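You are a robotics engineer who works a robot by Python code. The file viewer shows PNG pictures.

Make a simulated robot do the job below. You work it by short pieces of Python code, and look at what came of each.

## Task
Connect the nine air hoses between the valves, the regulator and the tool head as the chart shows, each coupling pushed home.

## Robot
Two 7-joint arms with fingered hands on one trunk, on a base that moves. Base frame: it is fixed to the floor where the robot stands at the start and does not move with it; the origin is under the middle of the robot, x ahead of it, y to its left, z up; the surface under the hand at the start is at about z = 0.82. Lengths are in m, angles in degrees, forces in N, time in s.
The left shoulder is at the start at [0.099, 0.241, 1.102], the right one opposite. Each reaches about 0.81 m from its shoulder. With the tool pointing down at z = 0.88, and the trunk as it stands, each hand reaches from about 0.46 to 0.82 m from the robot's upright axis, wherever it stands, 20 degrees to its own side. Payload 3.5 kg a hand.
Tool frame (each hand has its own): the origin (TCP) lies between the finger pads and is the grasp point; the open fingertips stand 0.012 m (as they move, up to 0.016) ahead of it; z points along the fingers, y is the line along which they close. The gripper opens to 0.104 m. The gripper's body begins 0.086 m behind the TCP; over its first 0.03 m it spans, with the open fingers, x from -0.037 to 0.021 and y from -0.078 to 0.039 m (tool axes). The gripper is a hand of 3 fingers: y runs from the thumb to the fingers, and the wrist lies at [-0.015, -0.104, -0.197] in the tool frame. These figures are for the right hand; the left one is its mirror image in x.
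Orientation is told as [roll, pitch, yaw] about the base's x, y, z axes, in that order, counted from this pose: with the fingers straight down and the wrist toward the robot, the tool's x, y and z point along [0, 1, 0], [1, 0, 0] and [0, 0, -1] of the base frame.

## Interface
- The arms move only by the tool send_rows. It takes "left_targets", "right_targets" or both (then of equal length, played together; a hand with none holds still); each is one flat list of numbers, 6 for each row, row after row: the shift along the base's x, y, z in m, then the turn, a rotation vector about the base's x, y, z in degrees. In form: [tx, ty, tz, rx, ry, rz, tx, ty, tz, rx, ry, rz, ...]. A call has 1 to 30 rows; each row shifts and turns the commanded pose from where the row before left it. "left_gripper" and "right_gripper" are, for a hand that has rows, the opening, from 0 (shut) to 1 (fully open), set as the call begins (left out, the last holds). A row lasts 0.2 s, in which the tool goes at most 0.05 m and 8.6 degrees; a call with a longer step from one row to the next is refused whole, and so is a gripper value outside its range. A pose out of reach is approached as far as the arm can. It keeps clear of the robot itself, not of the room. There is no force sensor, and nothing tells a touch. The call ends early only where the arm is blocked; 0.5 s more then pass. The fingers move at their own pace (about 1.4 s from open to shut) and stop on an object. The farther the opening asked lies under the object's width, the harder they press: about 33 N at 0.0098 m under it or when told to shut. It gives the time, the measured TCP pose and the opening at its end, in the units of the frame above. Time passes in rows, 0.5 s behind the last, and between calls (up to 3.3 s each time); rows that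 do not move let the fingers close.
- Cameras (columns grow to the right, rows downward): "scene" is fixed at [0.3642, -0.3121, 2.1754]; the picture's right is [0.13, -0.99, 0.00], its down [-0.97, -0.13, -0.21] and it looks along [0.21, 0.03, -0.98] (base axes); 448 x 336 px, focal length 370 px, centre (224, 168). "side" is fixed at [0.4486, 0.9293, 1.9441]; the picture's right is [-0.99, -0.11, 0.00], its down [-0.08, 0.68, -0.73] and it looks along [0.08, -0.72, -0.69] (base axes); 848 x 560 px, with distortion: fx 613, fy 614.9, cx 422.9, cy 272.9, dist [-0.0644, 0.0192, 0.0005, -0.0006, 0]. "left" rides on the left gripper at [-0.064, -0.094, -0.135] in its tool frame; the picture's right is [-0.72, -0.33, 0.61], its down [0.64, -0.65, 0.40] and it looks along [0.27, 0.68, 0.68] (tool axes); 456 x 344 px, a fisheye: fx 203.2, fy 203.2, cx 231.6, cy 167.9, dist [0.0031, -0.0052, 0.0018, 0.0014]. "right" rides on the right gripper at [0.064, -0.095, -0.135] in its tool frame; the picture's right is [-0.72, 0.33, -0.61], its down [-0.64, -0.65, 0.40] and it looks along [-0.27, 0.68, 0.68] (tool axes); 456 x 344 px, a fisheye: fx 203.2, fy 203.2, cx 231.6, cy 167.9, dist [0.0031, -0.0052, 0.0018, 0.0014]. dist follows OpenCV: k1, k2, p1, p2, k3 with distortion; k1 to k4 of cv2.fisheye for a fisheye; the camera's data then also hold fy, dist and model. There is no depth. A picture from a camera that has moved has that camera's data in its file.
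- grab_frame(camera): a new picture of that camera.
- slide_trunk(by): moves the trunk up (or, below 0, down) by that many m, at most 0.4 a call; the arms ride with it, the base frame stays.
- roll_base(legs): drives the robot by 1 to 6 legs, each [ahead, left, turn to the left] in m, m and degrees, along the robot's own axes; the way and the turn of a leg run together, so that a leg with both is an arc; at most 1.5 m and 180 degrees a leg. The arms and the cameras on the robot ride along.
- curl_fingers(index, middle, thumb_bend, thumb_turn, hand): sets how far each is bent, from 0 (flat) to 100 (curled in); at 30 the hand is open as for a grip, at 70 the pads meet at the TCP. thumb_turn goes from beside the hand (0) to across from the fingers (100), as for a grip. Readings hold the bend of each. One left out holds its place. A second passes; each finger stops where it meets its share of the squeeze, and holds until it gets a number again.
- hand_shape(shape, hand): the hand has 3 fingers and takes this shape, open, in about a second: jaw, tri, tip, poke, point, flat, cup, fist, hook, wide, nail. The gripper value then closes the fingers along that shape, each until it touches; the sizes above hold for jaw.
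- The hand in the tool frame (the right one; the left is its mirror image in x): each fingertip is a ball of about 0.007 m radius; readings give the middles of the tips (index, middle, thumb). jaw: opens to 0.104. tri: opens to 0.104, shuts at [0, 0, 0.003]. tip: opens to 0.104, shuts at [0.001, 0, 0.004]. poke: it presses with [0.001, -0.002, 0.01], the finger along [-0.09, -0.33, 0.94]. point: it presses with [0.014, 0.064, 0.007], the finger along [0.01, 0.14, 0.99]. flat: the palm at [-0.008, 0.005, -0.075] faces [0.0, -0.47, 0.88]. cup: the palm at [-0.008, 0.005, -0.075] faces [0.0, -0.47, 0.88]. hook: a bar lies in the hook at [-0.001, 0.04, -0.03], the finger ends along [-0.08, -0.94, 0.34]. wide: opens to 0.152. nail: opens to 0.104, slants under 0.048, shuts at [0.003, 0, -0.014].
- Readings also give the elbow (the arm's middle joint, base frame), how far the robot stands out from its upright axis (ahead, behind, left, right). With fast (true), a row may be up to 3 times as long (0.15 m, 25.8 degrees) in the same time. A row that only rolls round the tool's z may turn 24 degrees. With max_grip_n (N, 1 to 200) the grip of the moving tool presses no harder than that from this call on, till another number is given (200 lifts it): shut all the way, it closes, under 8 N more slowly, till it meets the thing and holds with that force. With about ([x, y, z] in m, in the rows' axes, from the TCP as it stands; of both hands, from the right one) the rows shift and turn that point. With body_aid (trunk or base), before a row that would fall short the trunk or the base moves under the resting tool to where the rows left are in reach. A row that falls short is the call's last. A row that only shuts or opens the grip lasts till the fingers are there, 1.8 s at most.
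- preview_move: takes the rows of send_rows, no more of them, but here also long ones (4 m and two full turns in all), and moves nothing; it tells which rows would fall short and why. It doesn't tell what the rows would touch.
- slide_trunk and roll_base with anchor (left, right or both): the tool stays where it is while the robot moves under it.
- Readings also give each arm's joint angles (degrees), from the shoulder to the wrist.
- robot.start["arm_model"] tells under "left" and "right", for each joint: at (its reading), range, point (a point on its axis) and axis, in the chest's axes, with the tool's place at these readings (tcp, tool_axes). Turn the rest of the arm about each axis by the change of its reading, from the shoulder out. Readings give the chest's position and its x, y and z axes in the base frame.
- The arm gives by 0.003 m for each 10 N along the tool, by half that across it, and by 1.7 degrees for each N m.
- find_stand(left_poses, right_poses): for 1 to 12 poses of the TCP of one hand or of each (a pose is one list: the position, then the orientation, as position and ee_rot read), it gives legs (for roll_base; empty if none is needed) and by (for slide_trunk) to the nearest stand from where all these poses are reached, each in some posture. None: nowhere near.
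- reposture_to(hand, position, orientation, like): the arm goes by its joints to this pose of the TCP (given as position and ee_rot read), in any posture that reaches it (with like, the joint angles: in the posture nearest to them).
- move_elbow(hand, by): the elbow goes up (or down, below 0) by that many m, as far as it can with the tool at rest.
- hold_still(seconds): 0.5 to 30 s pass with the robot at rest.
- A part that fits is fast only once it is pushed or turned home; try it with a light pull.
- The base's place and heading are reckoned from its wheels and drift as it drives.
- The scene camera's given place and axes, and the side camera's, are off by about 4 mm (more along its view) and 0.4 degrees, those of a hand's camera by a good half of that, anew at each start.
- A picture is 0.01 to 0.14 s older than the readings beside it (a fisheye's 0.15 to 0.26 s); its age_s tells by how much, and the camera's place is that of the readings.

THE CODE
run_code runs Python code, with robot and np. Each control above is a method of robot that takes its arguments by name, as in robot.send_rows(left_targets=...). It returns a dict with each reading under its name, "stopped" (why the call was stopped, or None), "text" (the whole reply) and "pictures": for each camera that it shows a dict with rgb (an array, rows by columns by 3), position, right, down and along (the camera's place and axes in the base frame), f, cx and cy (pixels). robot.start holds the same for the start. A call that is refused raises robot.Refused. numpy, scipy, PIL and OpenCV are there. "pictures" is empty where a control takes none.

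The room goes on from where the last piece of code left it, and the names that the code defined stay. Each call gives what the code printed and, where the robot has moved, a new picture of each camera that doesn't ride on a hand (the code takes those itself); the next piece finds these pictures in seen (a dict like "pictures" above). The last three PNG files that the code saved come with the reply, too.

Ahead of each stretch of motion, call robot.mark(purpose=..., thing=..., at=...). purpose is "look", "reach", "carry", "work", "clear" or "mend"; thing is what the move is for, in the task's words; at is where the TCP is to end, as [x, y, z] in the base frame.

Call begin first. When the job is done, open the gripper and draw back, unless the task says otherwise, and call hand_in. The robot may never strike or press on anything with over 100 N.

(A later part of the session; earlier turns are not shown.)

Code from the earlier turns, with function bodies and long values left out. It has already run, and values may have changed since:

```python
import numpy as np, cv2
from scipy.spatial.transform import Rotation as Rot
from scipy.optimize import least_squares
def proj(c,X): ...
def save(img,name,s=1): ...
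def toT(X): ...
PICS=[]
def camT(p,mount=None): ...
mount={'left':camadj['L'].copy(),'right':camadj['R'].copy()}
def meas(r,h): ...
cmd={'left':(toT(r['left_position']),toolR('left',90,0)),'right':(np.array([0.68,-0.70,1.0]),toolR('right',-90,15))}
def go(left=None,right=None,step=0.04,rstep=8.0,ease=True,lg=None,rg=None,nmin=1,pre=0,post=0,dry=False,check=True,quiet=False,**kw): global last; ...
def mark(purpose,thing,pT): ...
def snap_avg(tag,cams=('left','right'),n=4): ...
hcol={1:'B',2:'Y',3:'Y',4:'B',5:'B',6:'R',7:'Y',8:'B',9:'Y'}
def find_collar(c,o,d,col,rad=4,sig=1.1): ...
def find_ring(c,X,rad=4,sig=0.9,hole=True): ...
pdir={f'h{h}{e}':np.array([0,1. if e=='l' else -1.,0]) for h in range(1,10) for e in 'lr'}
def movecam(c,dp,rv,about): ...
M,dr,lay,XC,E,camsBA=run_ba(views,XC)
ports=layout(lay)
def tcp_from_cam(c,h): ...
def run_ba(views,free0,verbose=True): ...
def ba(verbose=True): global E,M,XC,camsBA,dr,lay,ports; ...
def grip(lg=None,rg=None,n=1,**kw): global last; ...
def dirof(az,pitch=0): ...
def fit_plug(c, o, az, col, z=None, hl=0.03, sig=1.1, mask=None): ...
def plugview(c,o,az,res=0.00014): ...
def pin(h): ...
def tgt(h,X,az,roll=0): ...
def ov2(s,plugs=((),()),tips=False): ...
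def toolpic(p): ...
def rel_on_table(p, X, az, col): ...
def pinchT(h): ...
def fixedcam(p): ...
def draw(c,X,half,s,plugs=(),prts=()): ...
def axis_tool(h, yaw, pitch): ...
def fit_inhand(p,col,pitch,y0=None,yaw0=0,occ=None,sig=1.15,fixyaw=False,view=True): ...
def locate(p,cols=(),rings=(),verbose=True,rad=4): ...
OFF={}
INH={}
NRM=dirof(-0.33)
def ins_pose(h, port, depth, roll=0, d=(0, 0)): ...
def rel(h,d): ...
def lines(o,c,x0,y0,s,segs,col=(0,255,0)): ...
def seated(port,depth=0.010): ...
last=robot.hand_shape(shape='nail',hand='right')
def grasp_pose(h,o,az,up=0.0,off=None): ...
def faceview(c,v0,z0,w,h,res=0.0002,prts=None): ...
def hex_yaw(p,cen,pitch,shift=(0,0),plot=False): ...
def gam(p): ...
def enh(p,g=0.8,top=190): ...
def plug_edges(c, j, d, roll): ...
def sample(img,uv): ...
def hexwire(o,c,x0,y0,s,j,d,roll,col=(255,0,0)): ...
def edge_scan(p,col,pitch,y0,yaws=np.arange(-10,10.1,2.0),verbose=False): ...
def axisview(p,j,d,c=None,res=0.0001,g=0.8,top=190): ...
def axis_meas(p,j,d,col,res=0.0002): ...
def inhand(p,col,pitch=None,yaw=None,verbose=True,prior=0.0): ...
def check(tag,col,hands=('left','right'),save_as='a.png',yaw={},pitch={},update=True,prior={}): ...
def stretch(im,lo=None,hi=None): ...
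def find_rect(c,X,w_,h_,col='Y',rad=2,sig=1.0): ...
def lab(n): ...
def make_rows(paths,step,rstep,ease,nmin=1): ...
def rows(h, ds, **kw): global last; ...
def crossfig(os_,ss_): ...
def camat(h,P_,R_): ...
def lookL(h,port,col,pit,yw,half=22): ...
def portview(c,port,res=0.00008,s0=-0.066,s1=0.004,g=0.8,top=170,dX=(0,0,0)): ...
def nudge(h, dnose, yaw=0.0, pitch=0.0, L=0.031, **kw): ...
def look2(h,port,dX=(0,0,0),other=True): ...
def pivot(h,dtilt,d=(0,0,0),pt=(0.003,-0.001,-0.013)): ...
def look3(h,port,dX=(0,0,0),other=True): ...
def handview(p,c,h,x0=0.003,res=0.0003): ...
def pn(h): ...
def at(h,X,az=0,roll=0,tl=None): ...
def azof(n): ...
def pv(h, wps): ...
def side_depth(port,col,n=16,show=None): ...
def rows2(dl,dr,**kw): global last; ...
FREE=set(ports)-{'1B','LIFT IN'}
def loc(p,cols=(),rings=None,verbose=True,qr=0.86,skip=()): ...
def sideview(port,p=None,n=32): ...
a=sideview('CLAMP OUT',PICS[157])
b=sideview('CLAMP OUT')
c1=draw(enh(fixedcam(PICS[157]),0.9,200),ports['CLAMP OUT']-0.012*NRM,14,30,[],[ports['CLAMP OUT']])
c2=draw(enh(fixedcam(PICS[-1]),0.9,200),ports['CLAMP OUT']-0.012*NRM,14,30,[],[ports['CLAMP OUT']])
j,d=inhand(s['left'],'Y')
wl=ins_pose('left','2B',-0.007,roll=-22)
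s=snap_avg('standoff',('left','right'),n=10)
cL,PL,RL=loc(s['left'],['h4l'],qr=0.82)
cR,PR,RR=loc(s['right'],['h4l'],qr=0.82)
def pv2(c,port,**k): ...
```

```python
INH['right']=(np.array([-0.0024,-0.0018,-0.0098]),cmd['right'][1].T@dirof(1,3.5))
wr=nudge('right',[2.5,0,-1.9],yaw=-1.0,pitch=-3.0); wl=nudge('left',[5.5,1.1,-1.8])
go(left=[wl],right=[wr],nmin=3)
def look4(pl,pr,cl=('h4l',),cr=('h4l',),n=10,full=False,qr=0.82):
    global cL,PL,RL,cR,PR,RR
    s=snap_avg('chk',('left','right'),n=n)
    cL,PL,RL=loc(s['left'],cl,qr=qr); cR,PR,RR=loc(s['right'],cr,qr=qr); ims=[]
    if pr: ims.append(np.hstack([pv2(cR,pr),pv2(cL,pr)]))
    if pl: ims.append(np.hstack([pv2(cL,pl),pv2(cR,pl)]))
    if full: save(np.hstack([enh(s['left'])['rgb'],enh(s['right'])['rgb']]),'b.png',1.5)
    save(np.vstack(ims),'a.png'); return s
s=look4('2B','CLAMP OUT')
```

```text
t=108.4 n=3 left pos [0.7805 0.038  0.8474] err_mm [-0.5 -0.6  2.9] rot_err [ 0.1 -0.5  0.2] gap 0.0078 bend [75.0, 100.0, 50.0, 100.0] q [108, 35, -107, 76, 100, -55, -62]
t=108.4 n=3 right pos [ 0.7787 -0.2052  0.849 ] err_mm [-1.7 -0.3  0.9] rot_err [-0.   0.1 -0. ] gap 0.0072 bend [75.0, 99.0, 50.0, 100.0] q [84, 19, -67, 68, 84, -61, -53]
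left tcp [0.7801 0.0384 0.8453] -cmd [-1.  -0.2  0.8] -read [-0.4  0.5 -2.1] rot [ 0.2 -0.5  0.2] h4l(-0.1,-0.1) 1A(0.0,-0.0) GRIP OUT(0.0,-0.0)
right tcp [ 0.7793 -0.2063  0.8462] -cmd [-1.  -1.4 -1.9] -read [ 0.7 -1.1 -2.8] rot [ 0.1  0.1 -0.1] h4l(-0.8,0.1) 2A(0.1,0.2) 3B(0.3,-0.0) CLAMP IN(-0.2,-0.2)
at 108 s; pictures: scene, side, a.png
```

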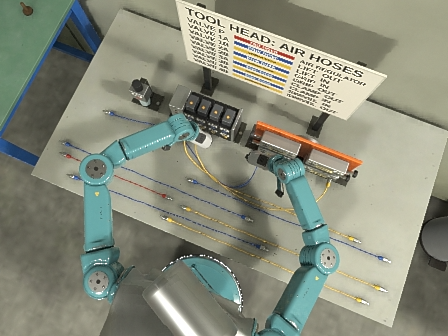

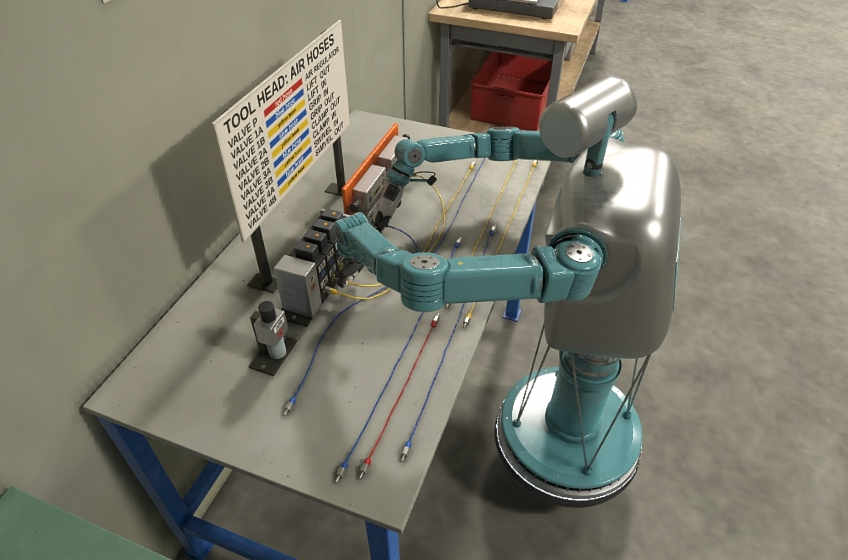

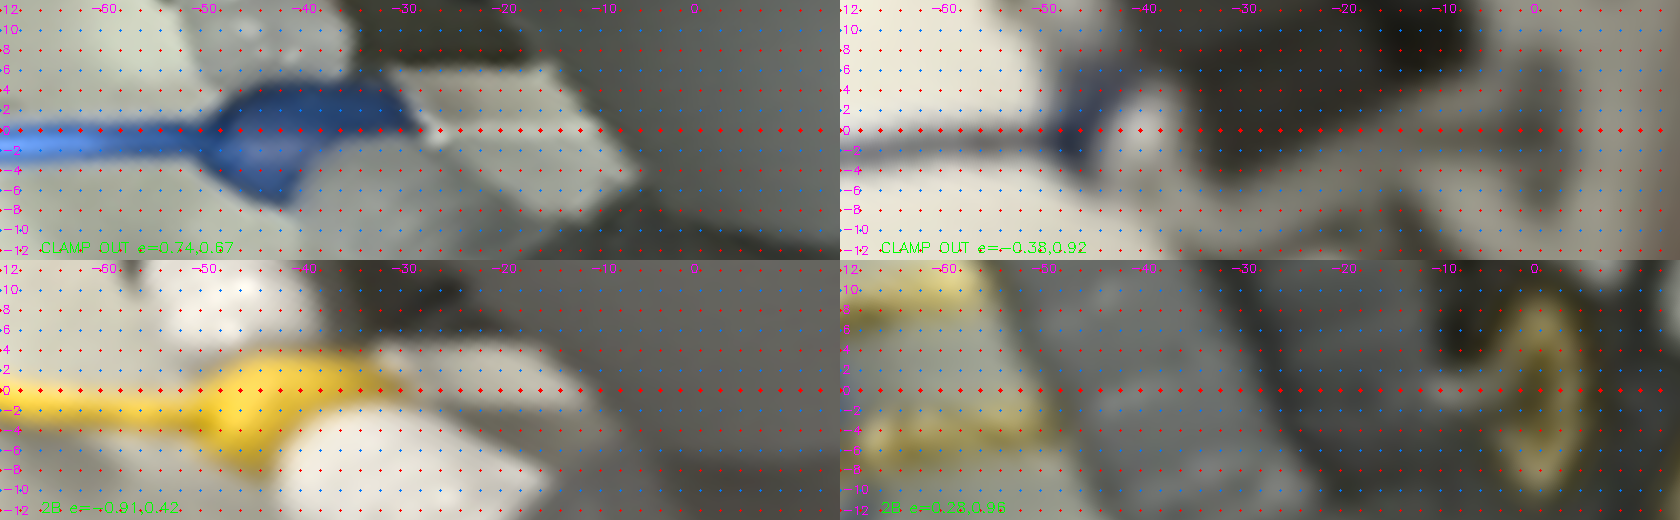

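```python
rows2([[0.8,-1.6,0.7]],[[1.0,0.9,0.5]])
s=look4('2B','CLAMP OUT')
```

```text
t=109.1 n=1 left pos [0.7815 0.0359 0.8472] err_mm [-0.4 -1.   2. ] rot_err [ 0.1 -0.5  0.2] gap 0.0078 bend [75.0, 100.0, 50.0, 100.0] q [108, 34, -106, 76, 100, -55, -62]
t=109.1 n=1 right pos [ 0.7788 -0.2054  0.8489] err_mm [-2.5 -1.4  0.3] rot_err [-0.   0.1 -0. ] gap 0.0072 bend [75.0, 99.0, 50.0, 100.0] q [84, 19, -67, 68, 84, -61, -53]
left tcp [0.78   0.0361 0.8463] -cmd [-1.9 -0.9  1.1] -read [-1.4  0.2 -0.9] rot [ 0.2 -0.5  0.1] h4l(-0.0,-0.1) 1A(0.0,-0.0) GRIP OUT(0.0,-0.1)
right tcp [ 0.7798 -0.2061  0.8463] -cmd [-1.5 -2.  -2.3] -read [ 1.  -0.7 -2.6] rot [-0.   0.1 -0. ] h4l(-0.7,-0.2) 2A(-0.0,0.3) 3B(0.2,-0.0) CLAMP IN(-0.0,-0.2)
at 109 s; pictures: scene, side, a.png
```

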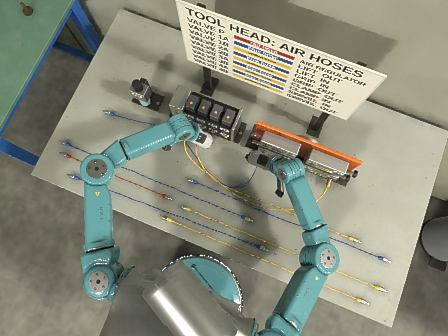

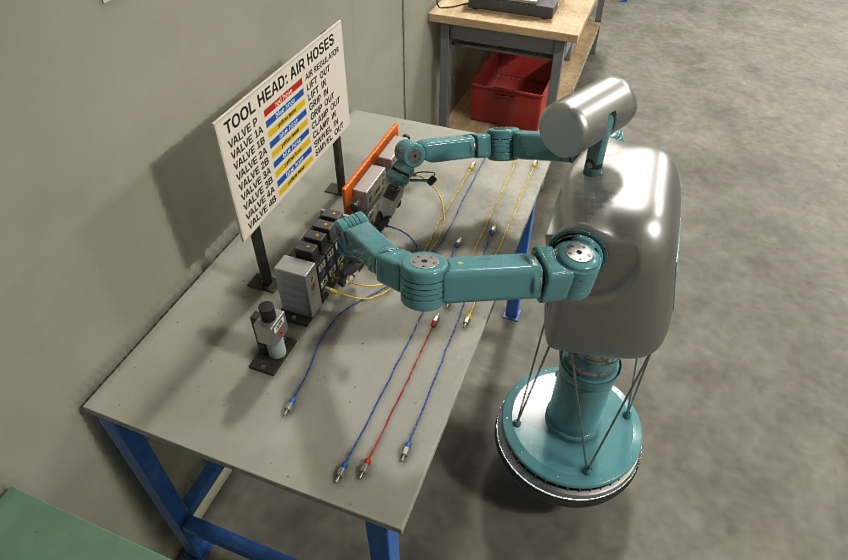

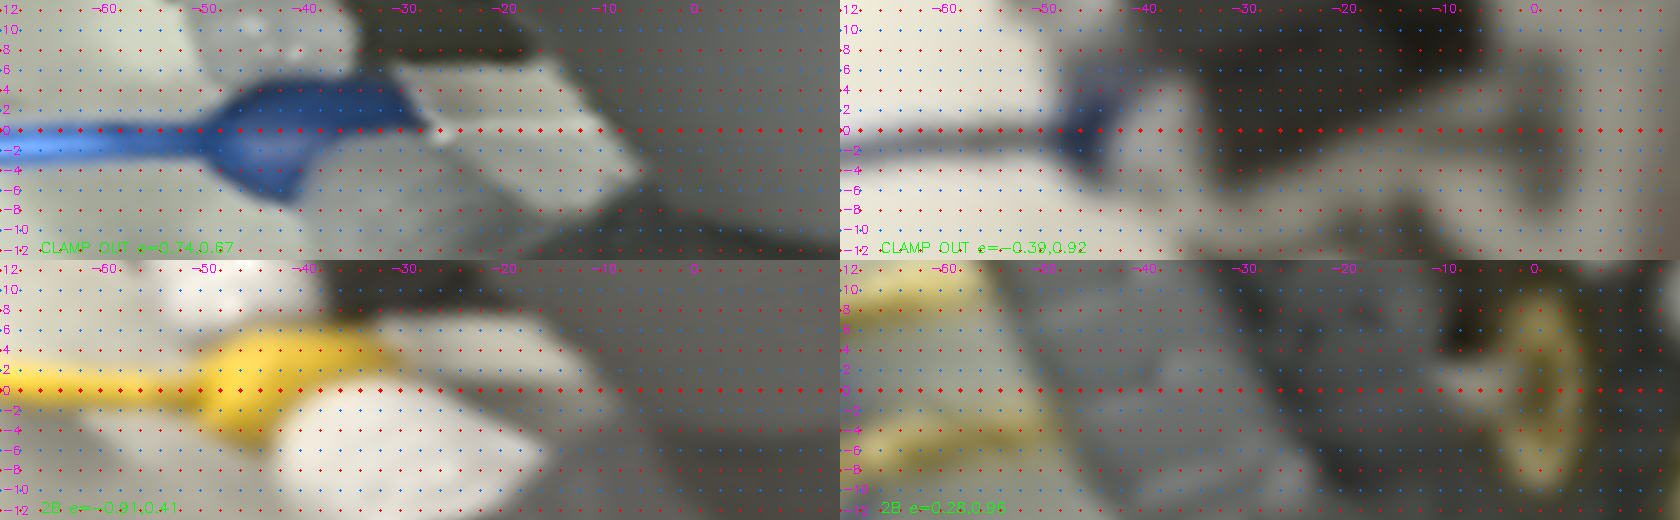

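```python
mark('work','push plugs into VALVE 2B and CLAMP OUT',cmd['left'][0]+[0.016,0,0])
rows2([[2,0,-0.1],[2,0,0],[2,0,0]],[[2,0,0],[2,0,0],[1.5,0,0]])
s=look4('2B','CLAMP OUT')
```

```text
t=110.2 n=3 left pos [0.7846 0.0357 0.8476] err_mm [-3.3 -1.3  2.5] rot_err [ 0.1 -0.5  0.1] gap 0.0078 bend [75.0, 100.0, 50.0, 100.0] q [107, 34, -106, 74, 101, -55, -63]
t=110.2 n=3 right pos [ 0.784  -0.2051  0.8492] err_mm [-2.8 -1.1  0.6] rot_err [-0.   0.1 -0. ] gap 0.0077 bend [75.0, 99.0, 50.0, 100.0] q [84, 18, -67, 66, 84, -61, -55]
left tcp [0.7843 0.0359 0.8456] -cmd [-3.6 -1.   0.5] -read [-0.3  0.2 -2. ] rot [ 0.2 -0.5  0.1] h4l(-0.0,-0.0) 1A(0.0,-0.0) GRIP OUT(0.1,-0.0)
right tcp [ 0.7849 -0.2055  0.8475] -cmd [-2.  -1.5 -1.1] -read [ 0.9 -0.4 -1.7] rot [-0.1  0.1 -0. ] h4l(-0.9,-0.1) 2A(0.0,0.3) 3B(0.2,-0.0) CLAMP IN(0.1,-0.2)
at 110 s; pictures: scene, side, a.png
```

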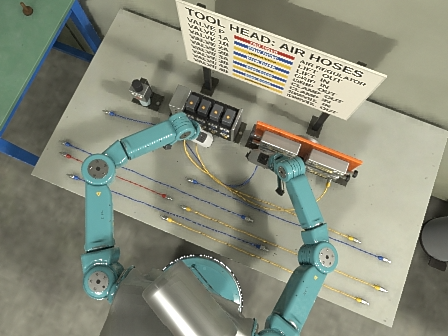

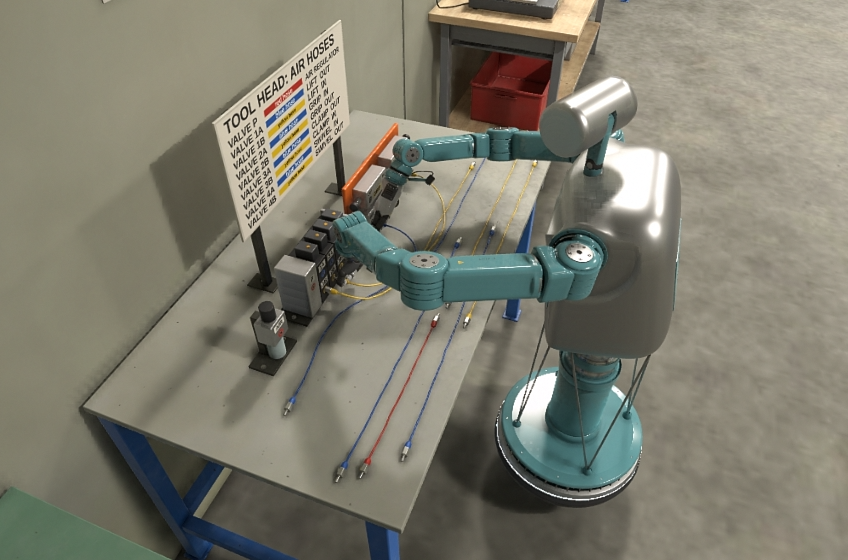

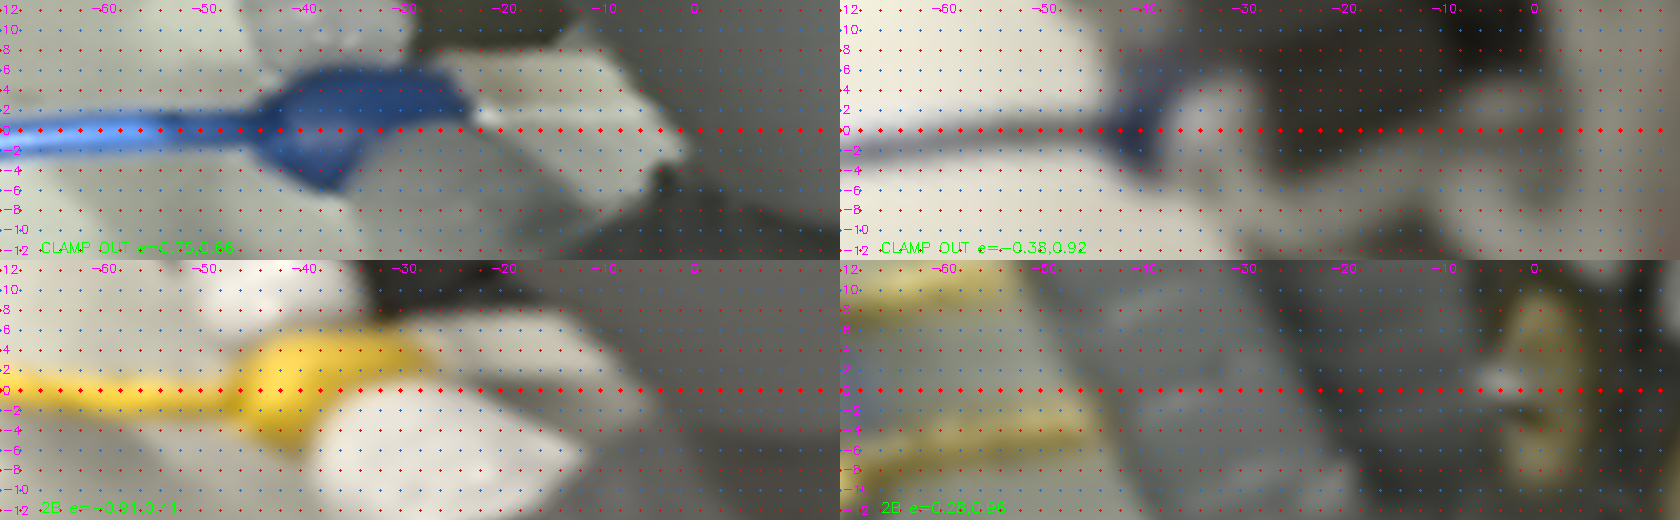

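```python
rows('left',[[1.2,0,0],[1.0,0,0]])
s=look4('2B',None)
```

```text
t=111.2 n=2 left pos [0.7891 0.0356 0.8484] err_mm [-1.  -1.4  3.3] rot_err [0.  0.  0.1] gap 0.0073 bend [75.0, 100.0, 50.0, 100.0] q [107, 33, -106, 72, 102, -56, -64]
left tcp [0.7873 0.0361 0.8454] -cmd [-2.8 -0.9  0.3] -read [-1.8  0.5 -3. ] rot [ 0.1 -0.   0. ] h4l(0.2,-0.2) 1A(0.1,0.0) GRIP OUT(0.1,0.0)
right tcp [ 0.7856 -0.2059  0.8477] -cmd [-1.3 -1.8 -0.9] -read [ 1.5 -0.7 -1.6] rot [-0.   0.1 -0.1] h4l(-1.1,-0.0) 2A(0.4,4.8) 3B(0.1,-0.2) CLAMP IN(-0.0,-0.2)
at 111 s; pictures: scene, side, a.png
```

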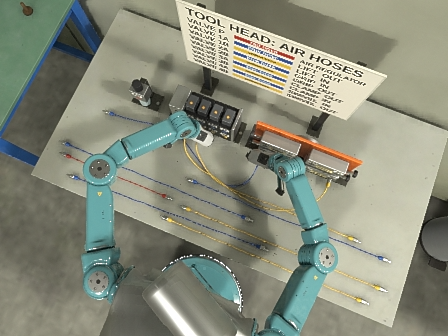

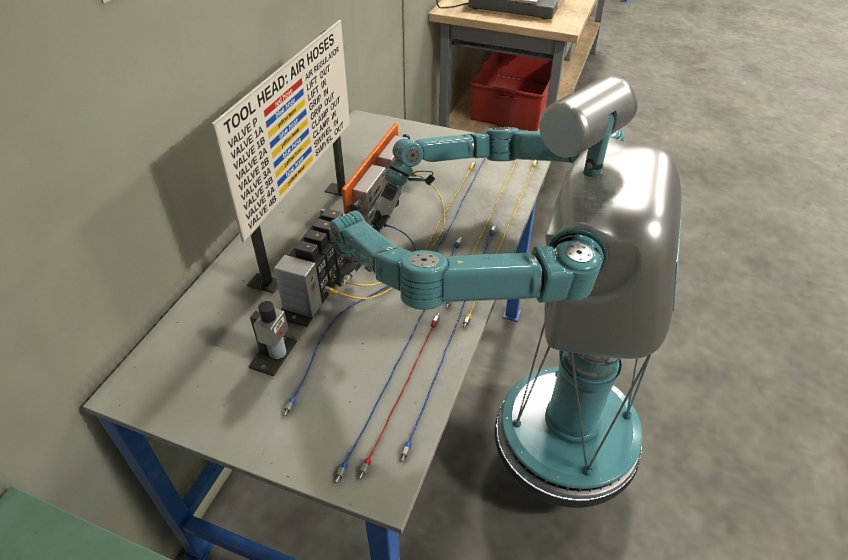

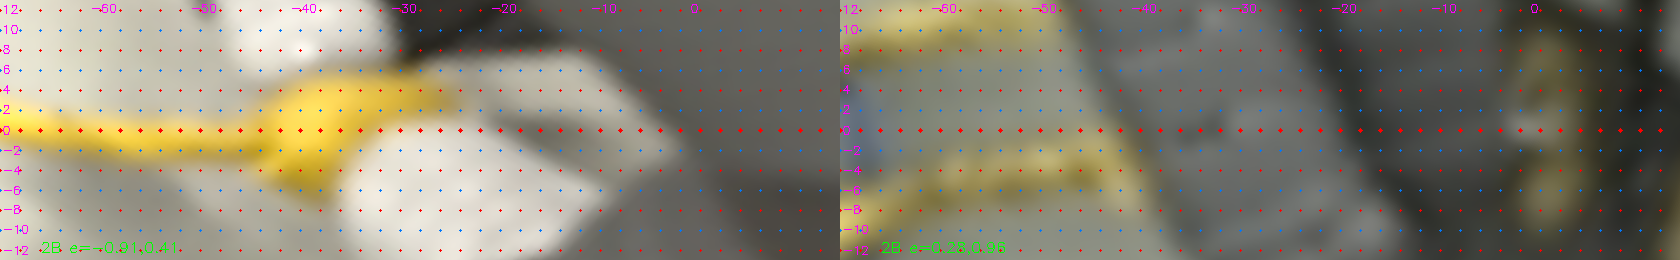

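```python
st=[[3,0,0],[3,0,0],[3,0,0],[3,0,0],[3,0,0],[2.5,0,0]]
rows2(st,st,max_grip_n=24)
s=look4('2B','CLAMP OUT'); print(toT(last['chest position']))
```

```text
t=112.7 n=6 left pos [0.7949 0.0355 0.8476] err_mm [-12.7  -1.4   2.5] rot_err [ 0.1  0.6 -0.3] gap 0.0074 bend [75.0, 100.0, 50.0, 100.0] q [106, 31, -104, 67, 103, -58, -67]
t=112.7 n=6 right pos [ 0.7914 -0.2034  0.8489] err_mm [-12.9   0.6   0.3] rot_err [-0.1  0.3  0.6] gap 0.0072 bend [75.0, 100.0, 50.0, 100.0] q [84, 15, -66, 60, 86, -62, -58]
left tcp [0.7928 0.0351 0.8461] -cmd [-14.8  -1.8   1. ] -read [-2.1 -0.4 -1.5] rot [ 0.2  0.5 -0.3] h4l(-0.1,-0.0) GRIP OUT(0.1,-0.1)
right tcp [ 0.7913 -0.203   0.8475] -cmd [-13.    1.   -1.1] -read [-0.1  0.4 -1.4] rot [-0.1  0.3  0.6] h4l(-0.5,-0.1) 3B(0.3,0.1) 4B(-0.1,0.0) CLAMP IN(-0.0,-0.3)
[ 0.2124 -0.1726  1.1068]
at 113 s; pictures: scene, side, a.png
```

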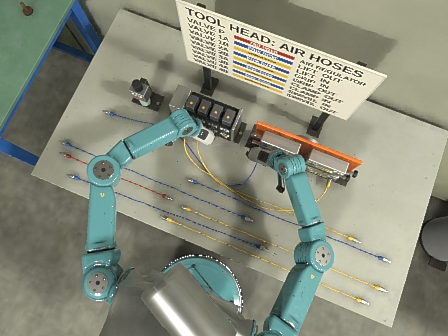

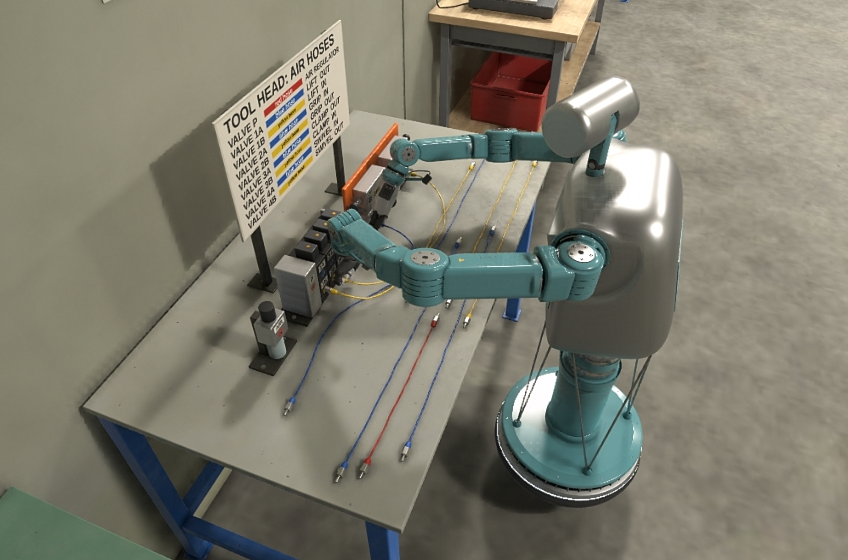

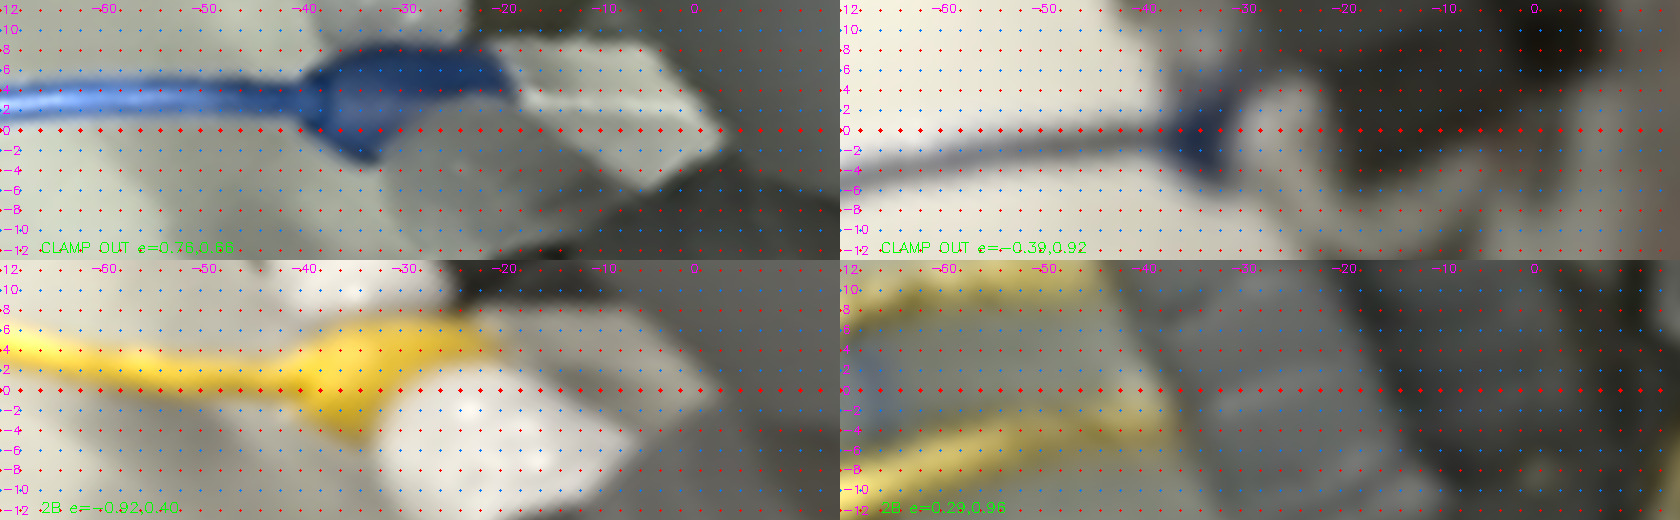

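```python
rows2([[-3,0.6,-0.2],[-1.5,0.7,-0.2],[0,0,0]],[[-3,-1.3,-0.4],[-1.5,-1.4,-0.4],[0,0,0]])
s=look4('2B','CLAMP OUT'); print(toT(last['chest position']))
```

```text
t=113.4 n=3 left pos [0.7951 0.0359 0.8476] err_mm [-8.  -2.4  2.9] rot_err [ 0.   0.4 -0.4] gap 0.0074 bend [75.0, 100.0, 50.0, 100.0] q [106, 31, -104, 68, 102, -57, -67]
t=113.4 n=3 right pos [ 0.791  -0.2061  0.8477] err_mm [-8.9  0.6 -0.1] rot_err [0.1 0.1 0.4] gap 0.0067 bend [75.0, 100.0, 50.0, 100.0] q [84, 16, -66, 61, 85, -62, -58]
left tcp [0.7928 0.0325 0.8473] -cmd [-10.3  -5.8   2.6] -read [-2.3 -3.4 -0.3] rot [ 0.5  0.1 -0.9] h4l(0.5,1.4) 4A(-19.5,-6.5) GRIP IN(4.7,-0.8) GRIP OUT(-0.1,2.9)
right tcp [ 0.7922 -0.2047  0.8473] -cmd [-7.7  2.1 -0.5] -read [ 1.2  1.4 -0.4] rot [-0.   0.1  0.4] h4l(-0.7,0.2) 3B(0.3,-0.0) 4B(-0.1,0.1) CLAMP IN(0.2,-0.3)
[ 0.214  -0.1723  1.1066]
at 113 s; pictures: scene, side, a.png
```

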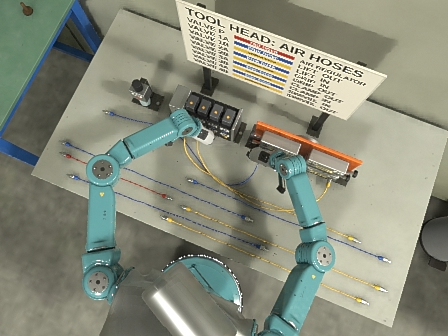

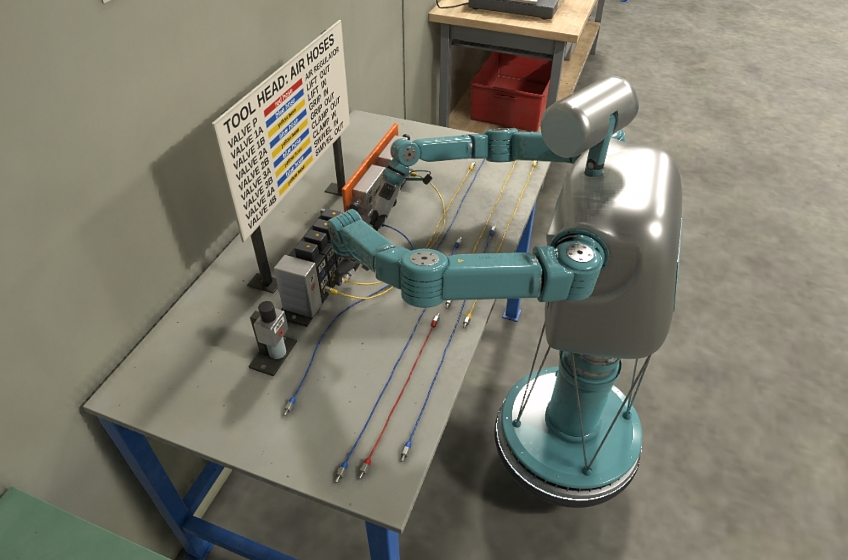

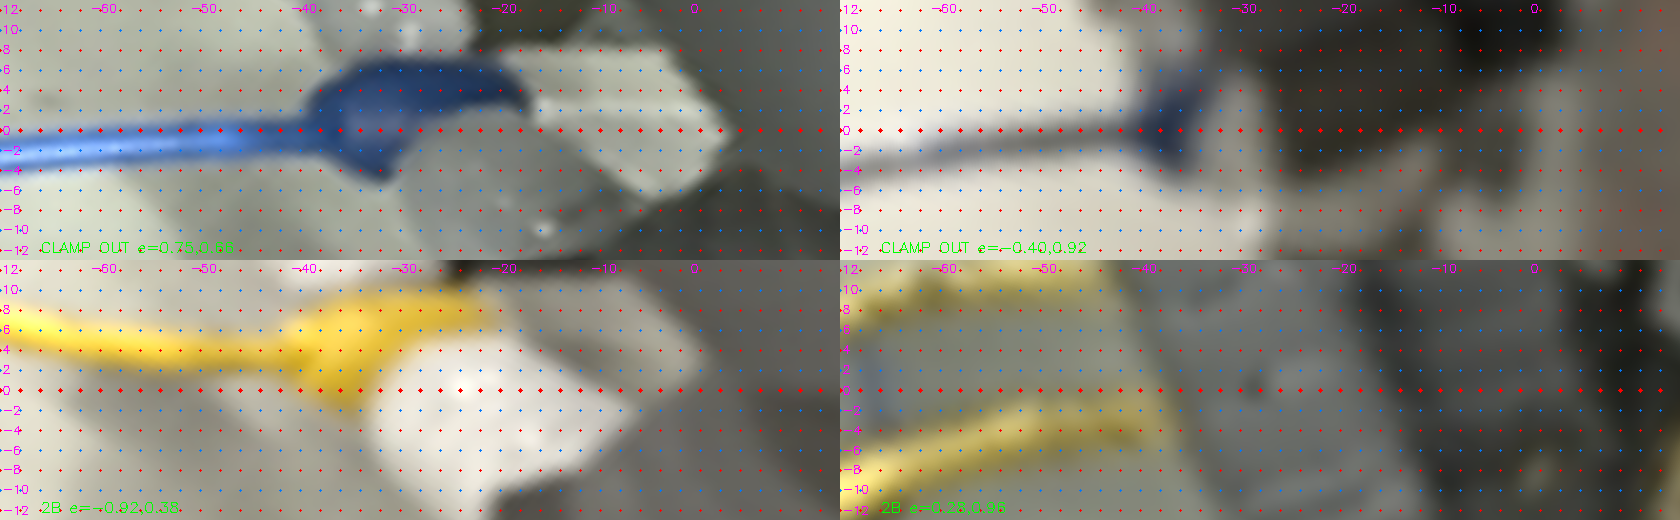

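```python
def loc(p,cols=(),rings=None,verbose=True,qr=0.84,skip=()):
    h=p['name']; c0=camT(p,mount[h]); P1,R1=tcp_from_cam(c0,h); P2,R2=meas(p['read'],h); ob=[]; H,W=p['rgb'].shape[:2]
    for n in cols:
        try: o=find_collar(c0,XC[n]+0.007*pdir[n],pdir[n],hcol[int(n[1])],rad=4)
        except Exception: o=None
        if o and o[1]>0.92: ob.append((n,XC[n],o[0],0.35,0.0005))
    for n in (sorted(FREE) if rings is None else rings):
        if n in skip: continue
        w=ports[n]-c0['position']; D=np.linalg.norm(w); u=proj(c0,ports[n])
        if D>0.42 or w@c0['along']<0.02 or not(8<u[0]<W-8 and 6<u[1]<H-6) or np.hypot(u[0]-231.6,u[1]-167.9)>215: continue
        try: o=find_ring(c0,ports[n],rad=4)
        except Exception: o=None
        if o and o[1]>qr and np.linalg.norm(o[0]-u)<0.8+0.003*203/D: ob.append((n,ports[n],o[0],0.18,0.0002))
    def f(x):
        c=movecam(c0,x[:3],x[3:],P1); P_=P1+x[:3]; R_=Rot.from_rotvec(x[3:]).as_matrix()@R1
        r=[x[:3]/0.001,x[3:]/0.0025,(P_-P2)/0.001,Rot.from_matrix(R_@R2.T).as_rotvec()/0.0025]
        r+=[(proj(c,X)-u)/np.hypot(a,b*203/np.linalg.norm(X-c0['position'])) for n,X,u,a,b in ob]
        return np.concatenate(r)
    while True:
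        x=least_squares(f,np.zeros(6),loss='soft_l1',f_scale=2,x_scale=0.001).x; c=movecam(c0,x[:3],x[3:],P1)
        e=[np.linalg.norm(proj(c,X)-u)/np.hypot(a,b*203/np.linalg.norm(X-c0['position'])) for n,X,u,a,b in ob]
        if ob and max(e)>3.5: ob.pop(int(np.argmax(e)))
        else: break
    P_,R_=tcp_from_cam(c,h)
    if verbose: print(h,'tcp',P_,'-cmd',np.round((P_-cmd[h][0])*1000,1),'rot',np.round(np.degrees(Rot.from_matrix(R_@cmd[h][1].T).as_rotvec()),1),' '.join('%s(%.1f,%.1f)'%(n,*(proj(c,X)-u)) for n,X,u,a,b in ob))
    return c,P_,R_
rows2([[-2.5,0,0],[-2.5,0,0]],[[1.2,-0.3,0],[1.0,0,0]])
s=look4('2B','CLAMP OUT'); print(toT(last['chest position']))
```

```text
t=114.2 n=2 left pos [0.7947 0.036  0.8479] err_mm [-3.3 -2.3  3.2] rot_err [-0.1 -0.1 -0.2] gap 0.0073 bend [75.0, 100.0, 50.0, 100.0] q [106, 32, -104, 70, 102, -57, -66]
t=114.2 n=2 right pos [ 0.7958 -0.2061  0.8481] err_mm [-6.2  0.9  0.3] rot_err [-0.   0.3  0.4] gap 0.0063 bend [75.0, 100.0, 50.0, 100.0] q [84, 15, -66, 60, 86, -62, -59]
left tcp [0.7929 0.0355 0.8461] -cmd [-5.2 -2.8  1.4] rot [ 0.1 -0.1 -0.1] h4l(-0.3,-0.2) GRIP OUT(0.3,-0.1)
right tcp [ 0.7956 -0.206   0.8464] -cmd [-6.4  1.  -1.4] rot [-0.   0.2  0.4] h4l(-0.8,0.1) 3B(0.4,0.0) 4A(-0.2,-0.0) 4B(-0.0,0.1) CLAMP IN(-0.0,-0.2)
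[ 0.2142 -0.1731  1.1076]
at 114 s; pictures: scene, side, a.png
```

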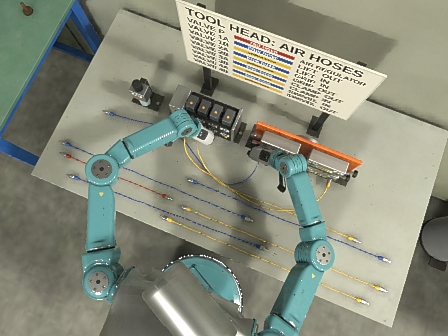

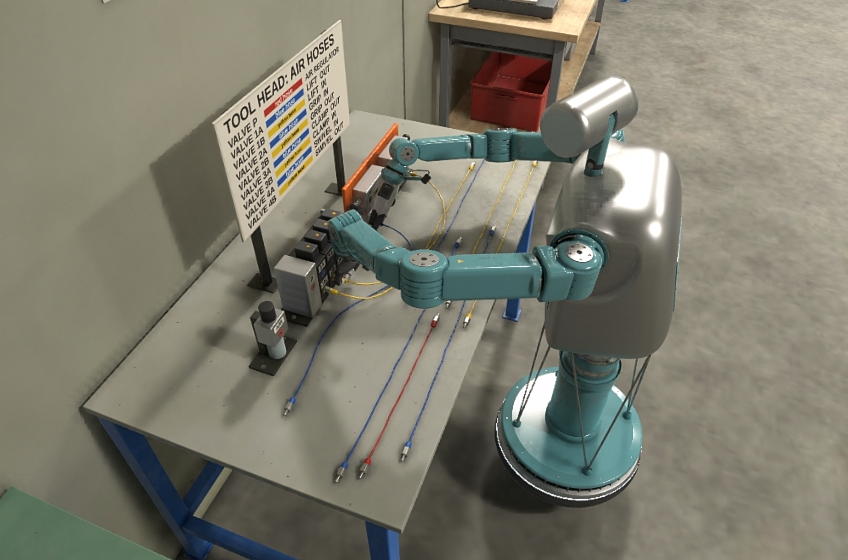

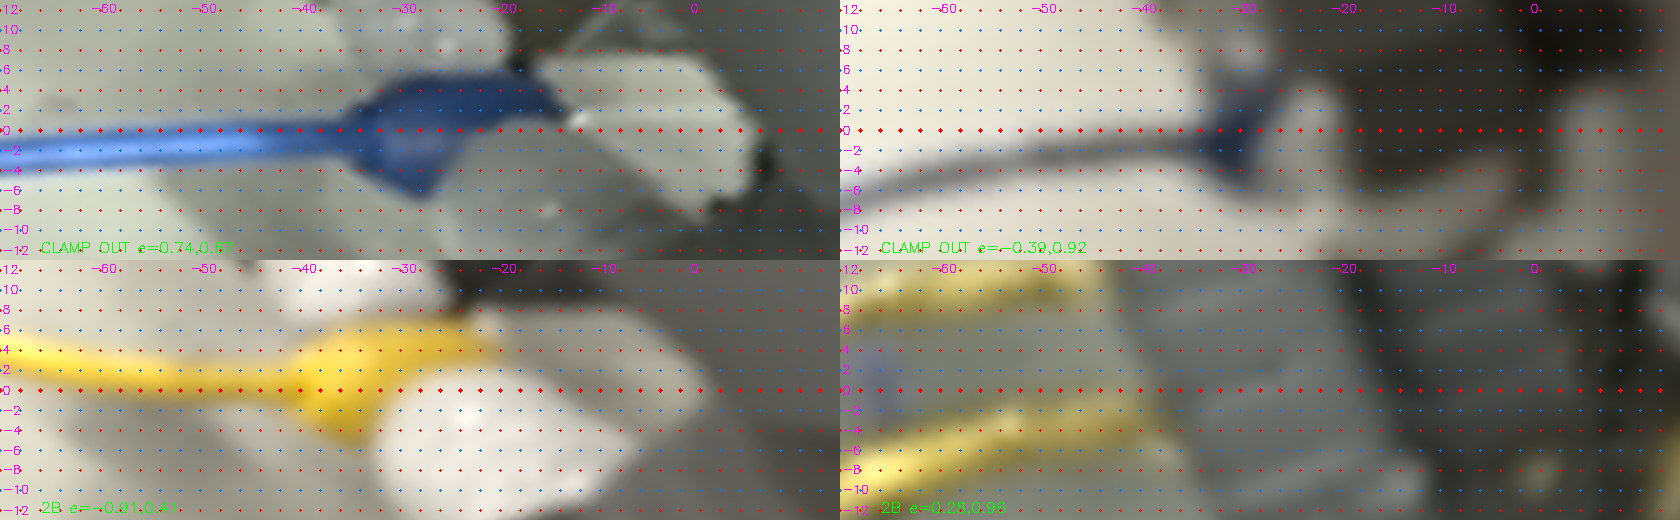

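```python
rows2([[-1,0.3,1.5],[0,0.3,1.3],[3,0,0],[3,0,0],[2.5,0,0]],[[-3,0.5,0],[-3,0.5,0.3],[-2.7,0,0],[0,0,0],[0,0,0]])
s=look4('2B','CLAMP OUT'); print(toT(last['chest position']))
```

```text
t=115.5 n=5 left pos [0.7973 0.0363 0.848 ] err_mm [-8.3 -2.6  0.5] rot_err [ 0.1  0.7 -0.1] gap 0.0067 bend [75.0, 100.0, 50.0, 100.0] q [106, 31, -104, 67, 103, -58, -67]
t=115.5 n=5 right pos [ 0.7924 -0.2073  0.8477] err_mm [-0.9 -1.3 -0.4] rot_err [-0.1  0.  -0.1] gap 0.0055 bend [74.0, 100.0, 50.0, 100.0] q [84, 16, -66, 62, 84, -62, -57]
left tcp [0.7967 0.0367 0.8467] -cmd [-8.9 -2.2 -0.8] rot [ 0.2  0.6 -0.1] h4l(0.0,0.2) GRIP OUT(0.0,-0.1)
right tcp [ 0.7937 -0.2072  0.8477] -cmd [ 0.4 -1.1 -0.4] rot [-0.1 -0.  -0.2] h4l(-0.8,0.0) 3B(0.3,0.0) 4B(-0.1,0.2) CLAMP IN(-0.0,-0.1)
[ 0.2141 -0.1733  1.107 ]
at 115 s; pictures: scene, side, a.png
```

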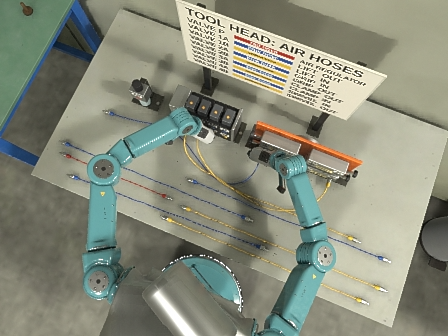

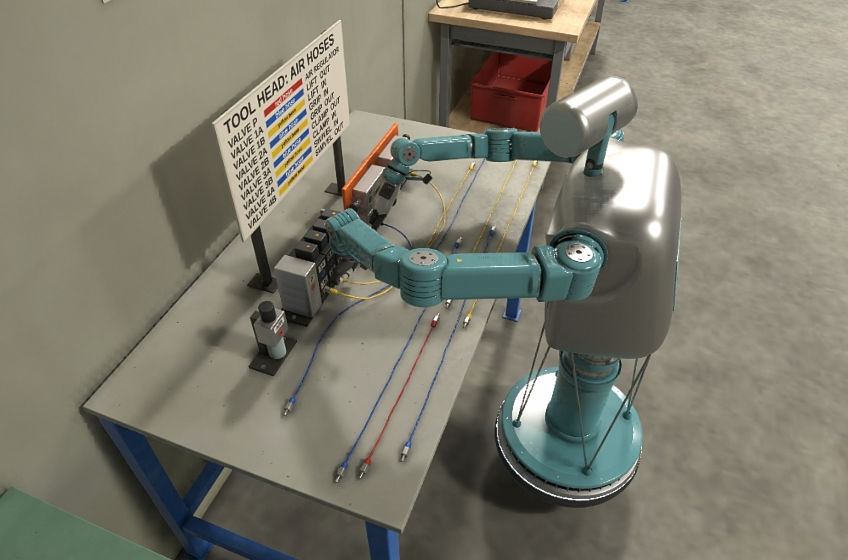

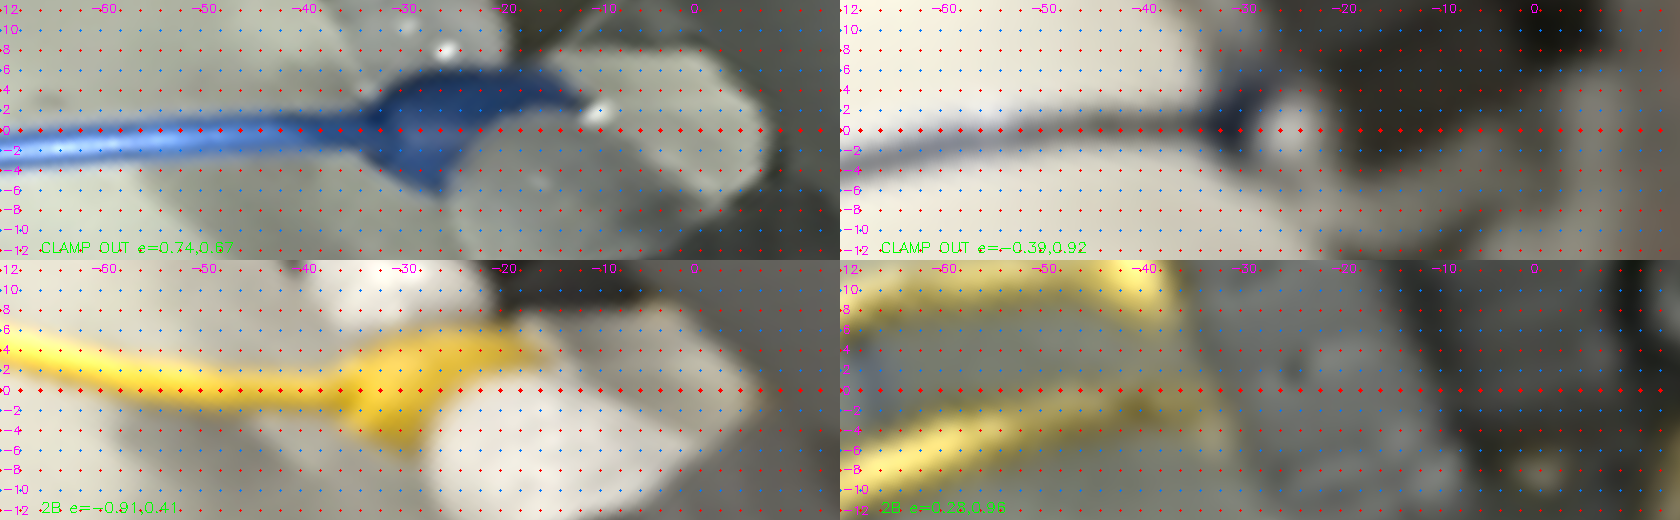

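```python
rows2([[1.2,0,0.3],[1.0,0,0]],[[1.8,0,0],[0,0,0]],right_gripper=0.25)
s=look4('2B','CLAMP OUT',full=True); print(toT(last['chest position']))
```

```text
t=117.2 n=2 left pos [0.7973 0.0361 0.848 ] err_mm [-10.5  -2.8   0.2] rot_err [ 0.1  0.5 -0.3] gap 0.0068 bend [75.0, 100.0, 50.0, 100.0] q [106, 31, -104, 67, 103, -58, -68]
t=117.2 n=2 right pos [ 0.7932 -0.2056  0.8492] err_mm [-1.9  0.4  1.1] rot_err [-0.   0.   0.1] gap 0.0251 bend [71.0, 93.0, 50.0, 100.0] q [84, 16, -66, 62, 84, -62, -57]
left tcp [0.797  0.0364 0.8467] -cmd [-10.8  -2.5  -1.1] rot [ 0.2  0.5 -0.2] h4l(-0.1,-0.1) GRIP OUT(0.1,0.0)
right tcp [ 0.7932 -0.2066  0.8479] -cmd [-1.9 -0.6 -0.2] rot [ 0. -0.  0.] h4l(-0.7,-0.0) 3B(0.3,0.0) 4B(-0.0,0.0) CLAMP IN(-0.1,-0.1)
[ 0.2137 -0.1712  1.1081]
at 117 s; pictures: scene, side, b.png, a.png
```

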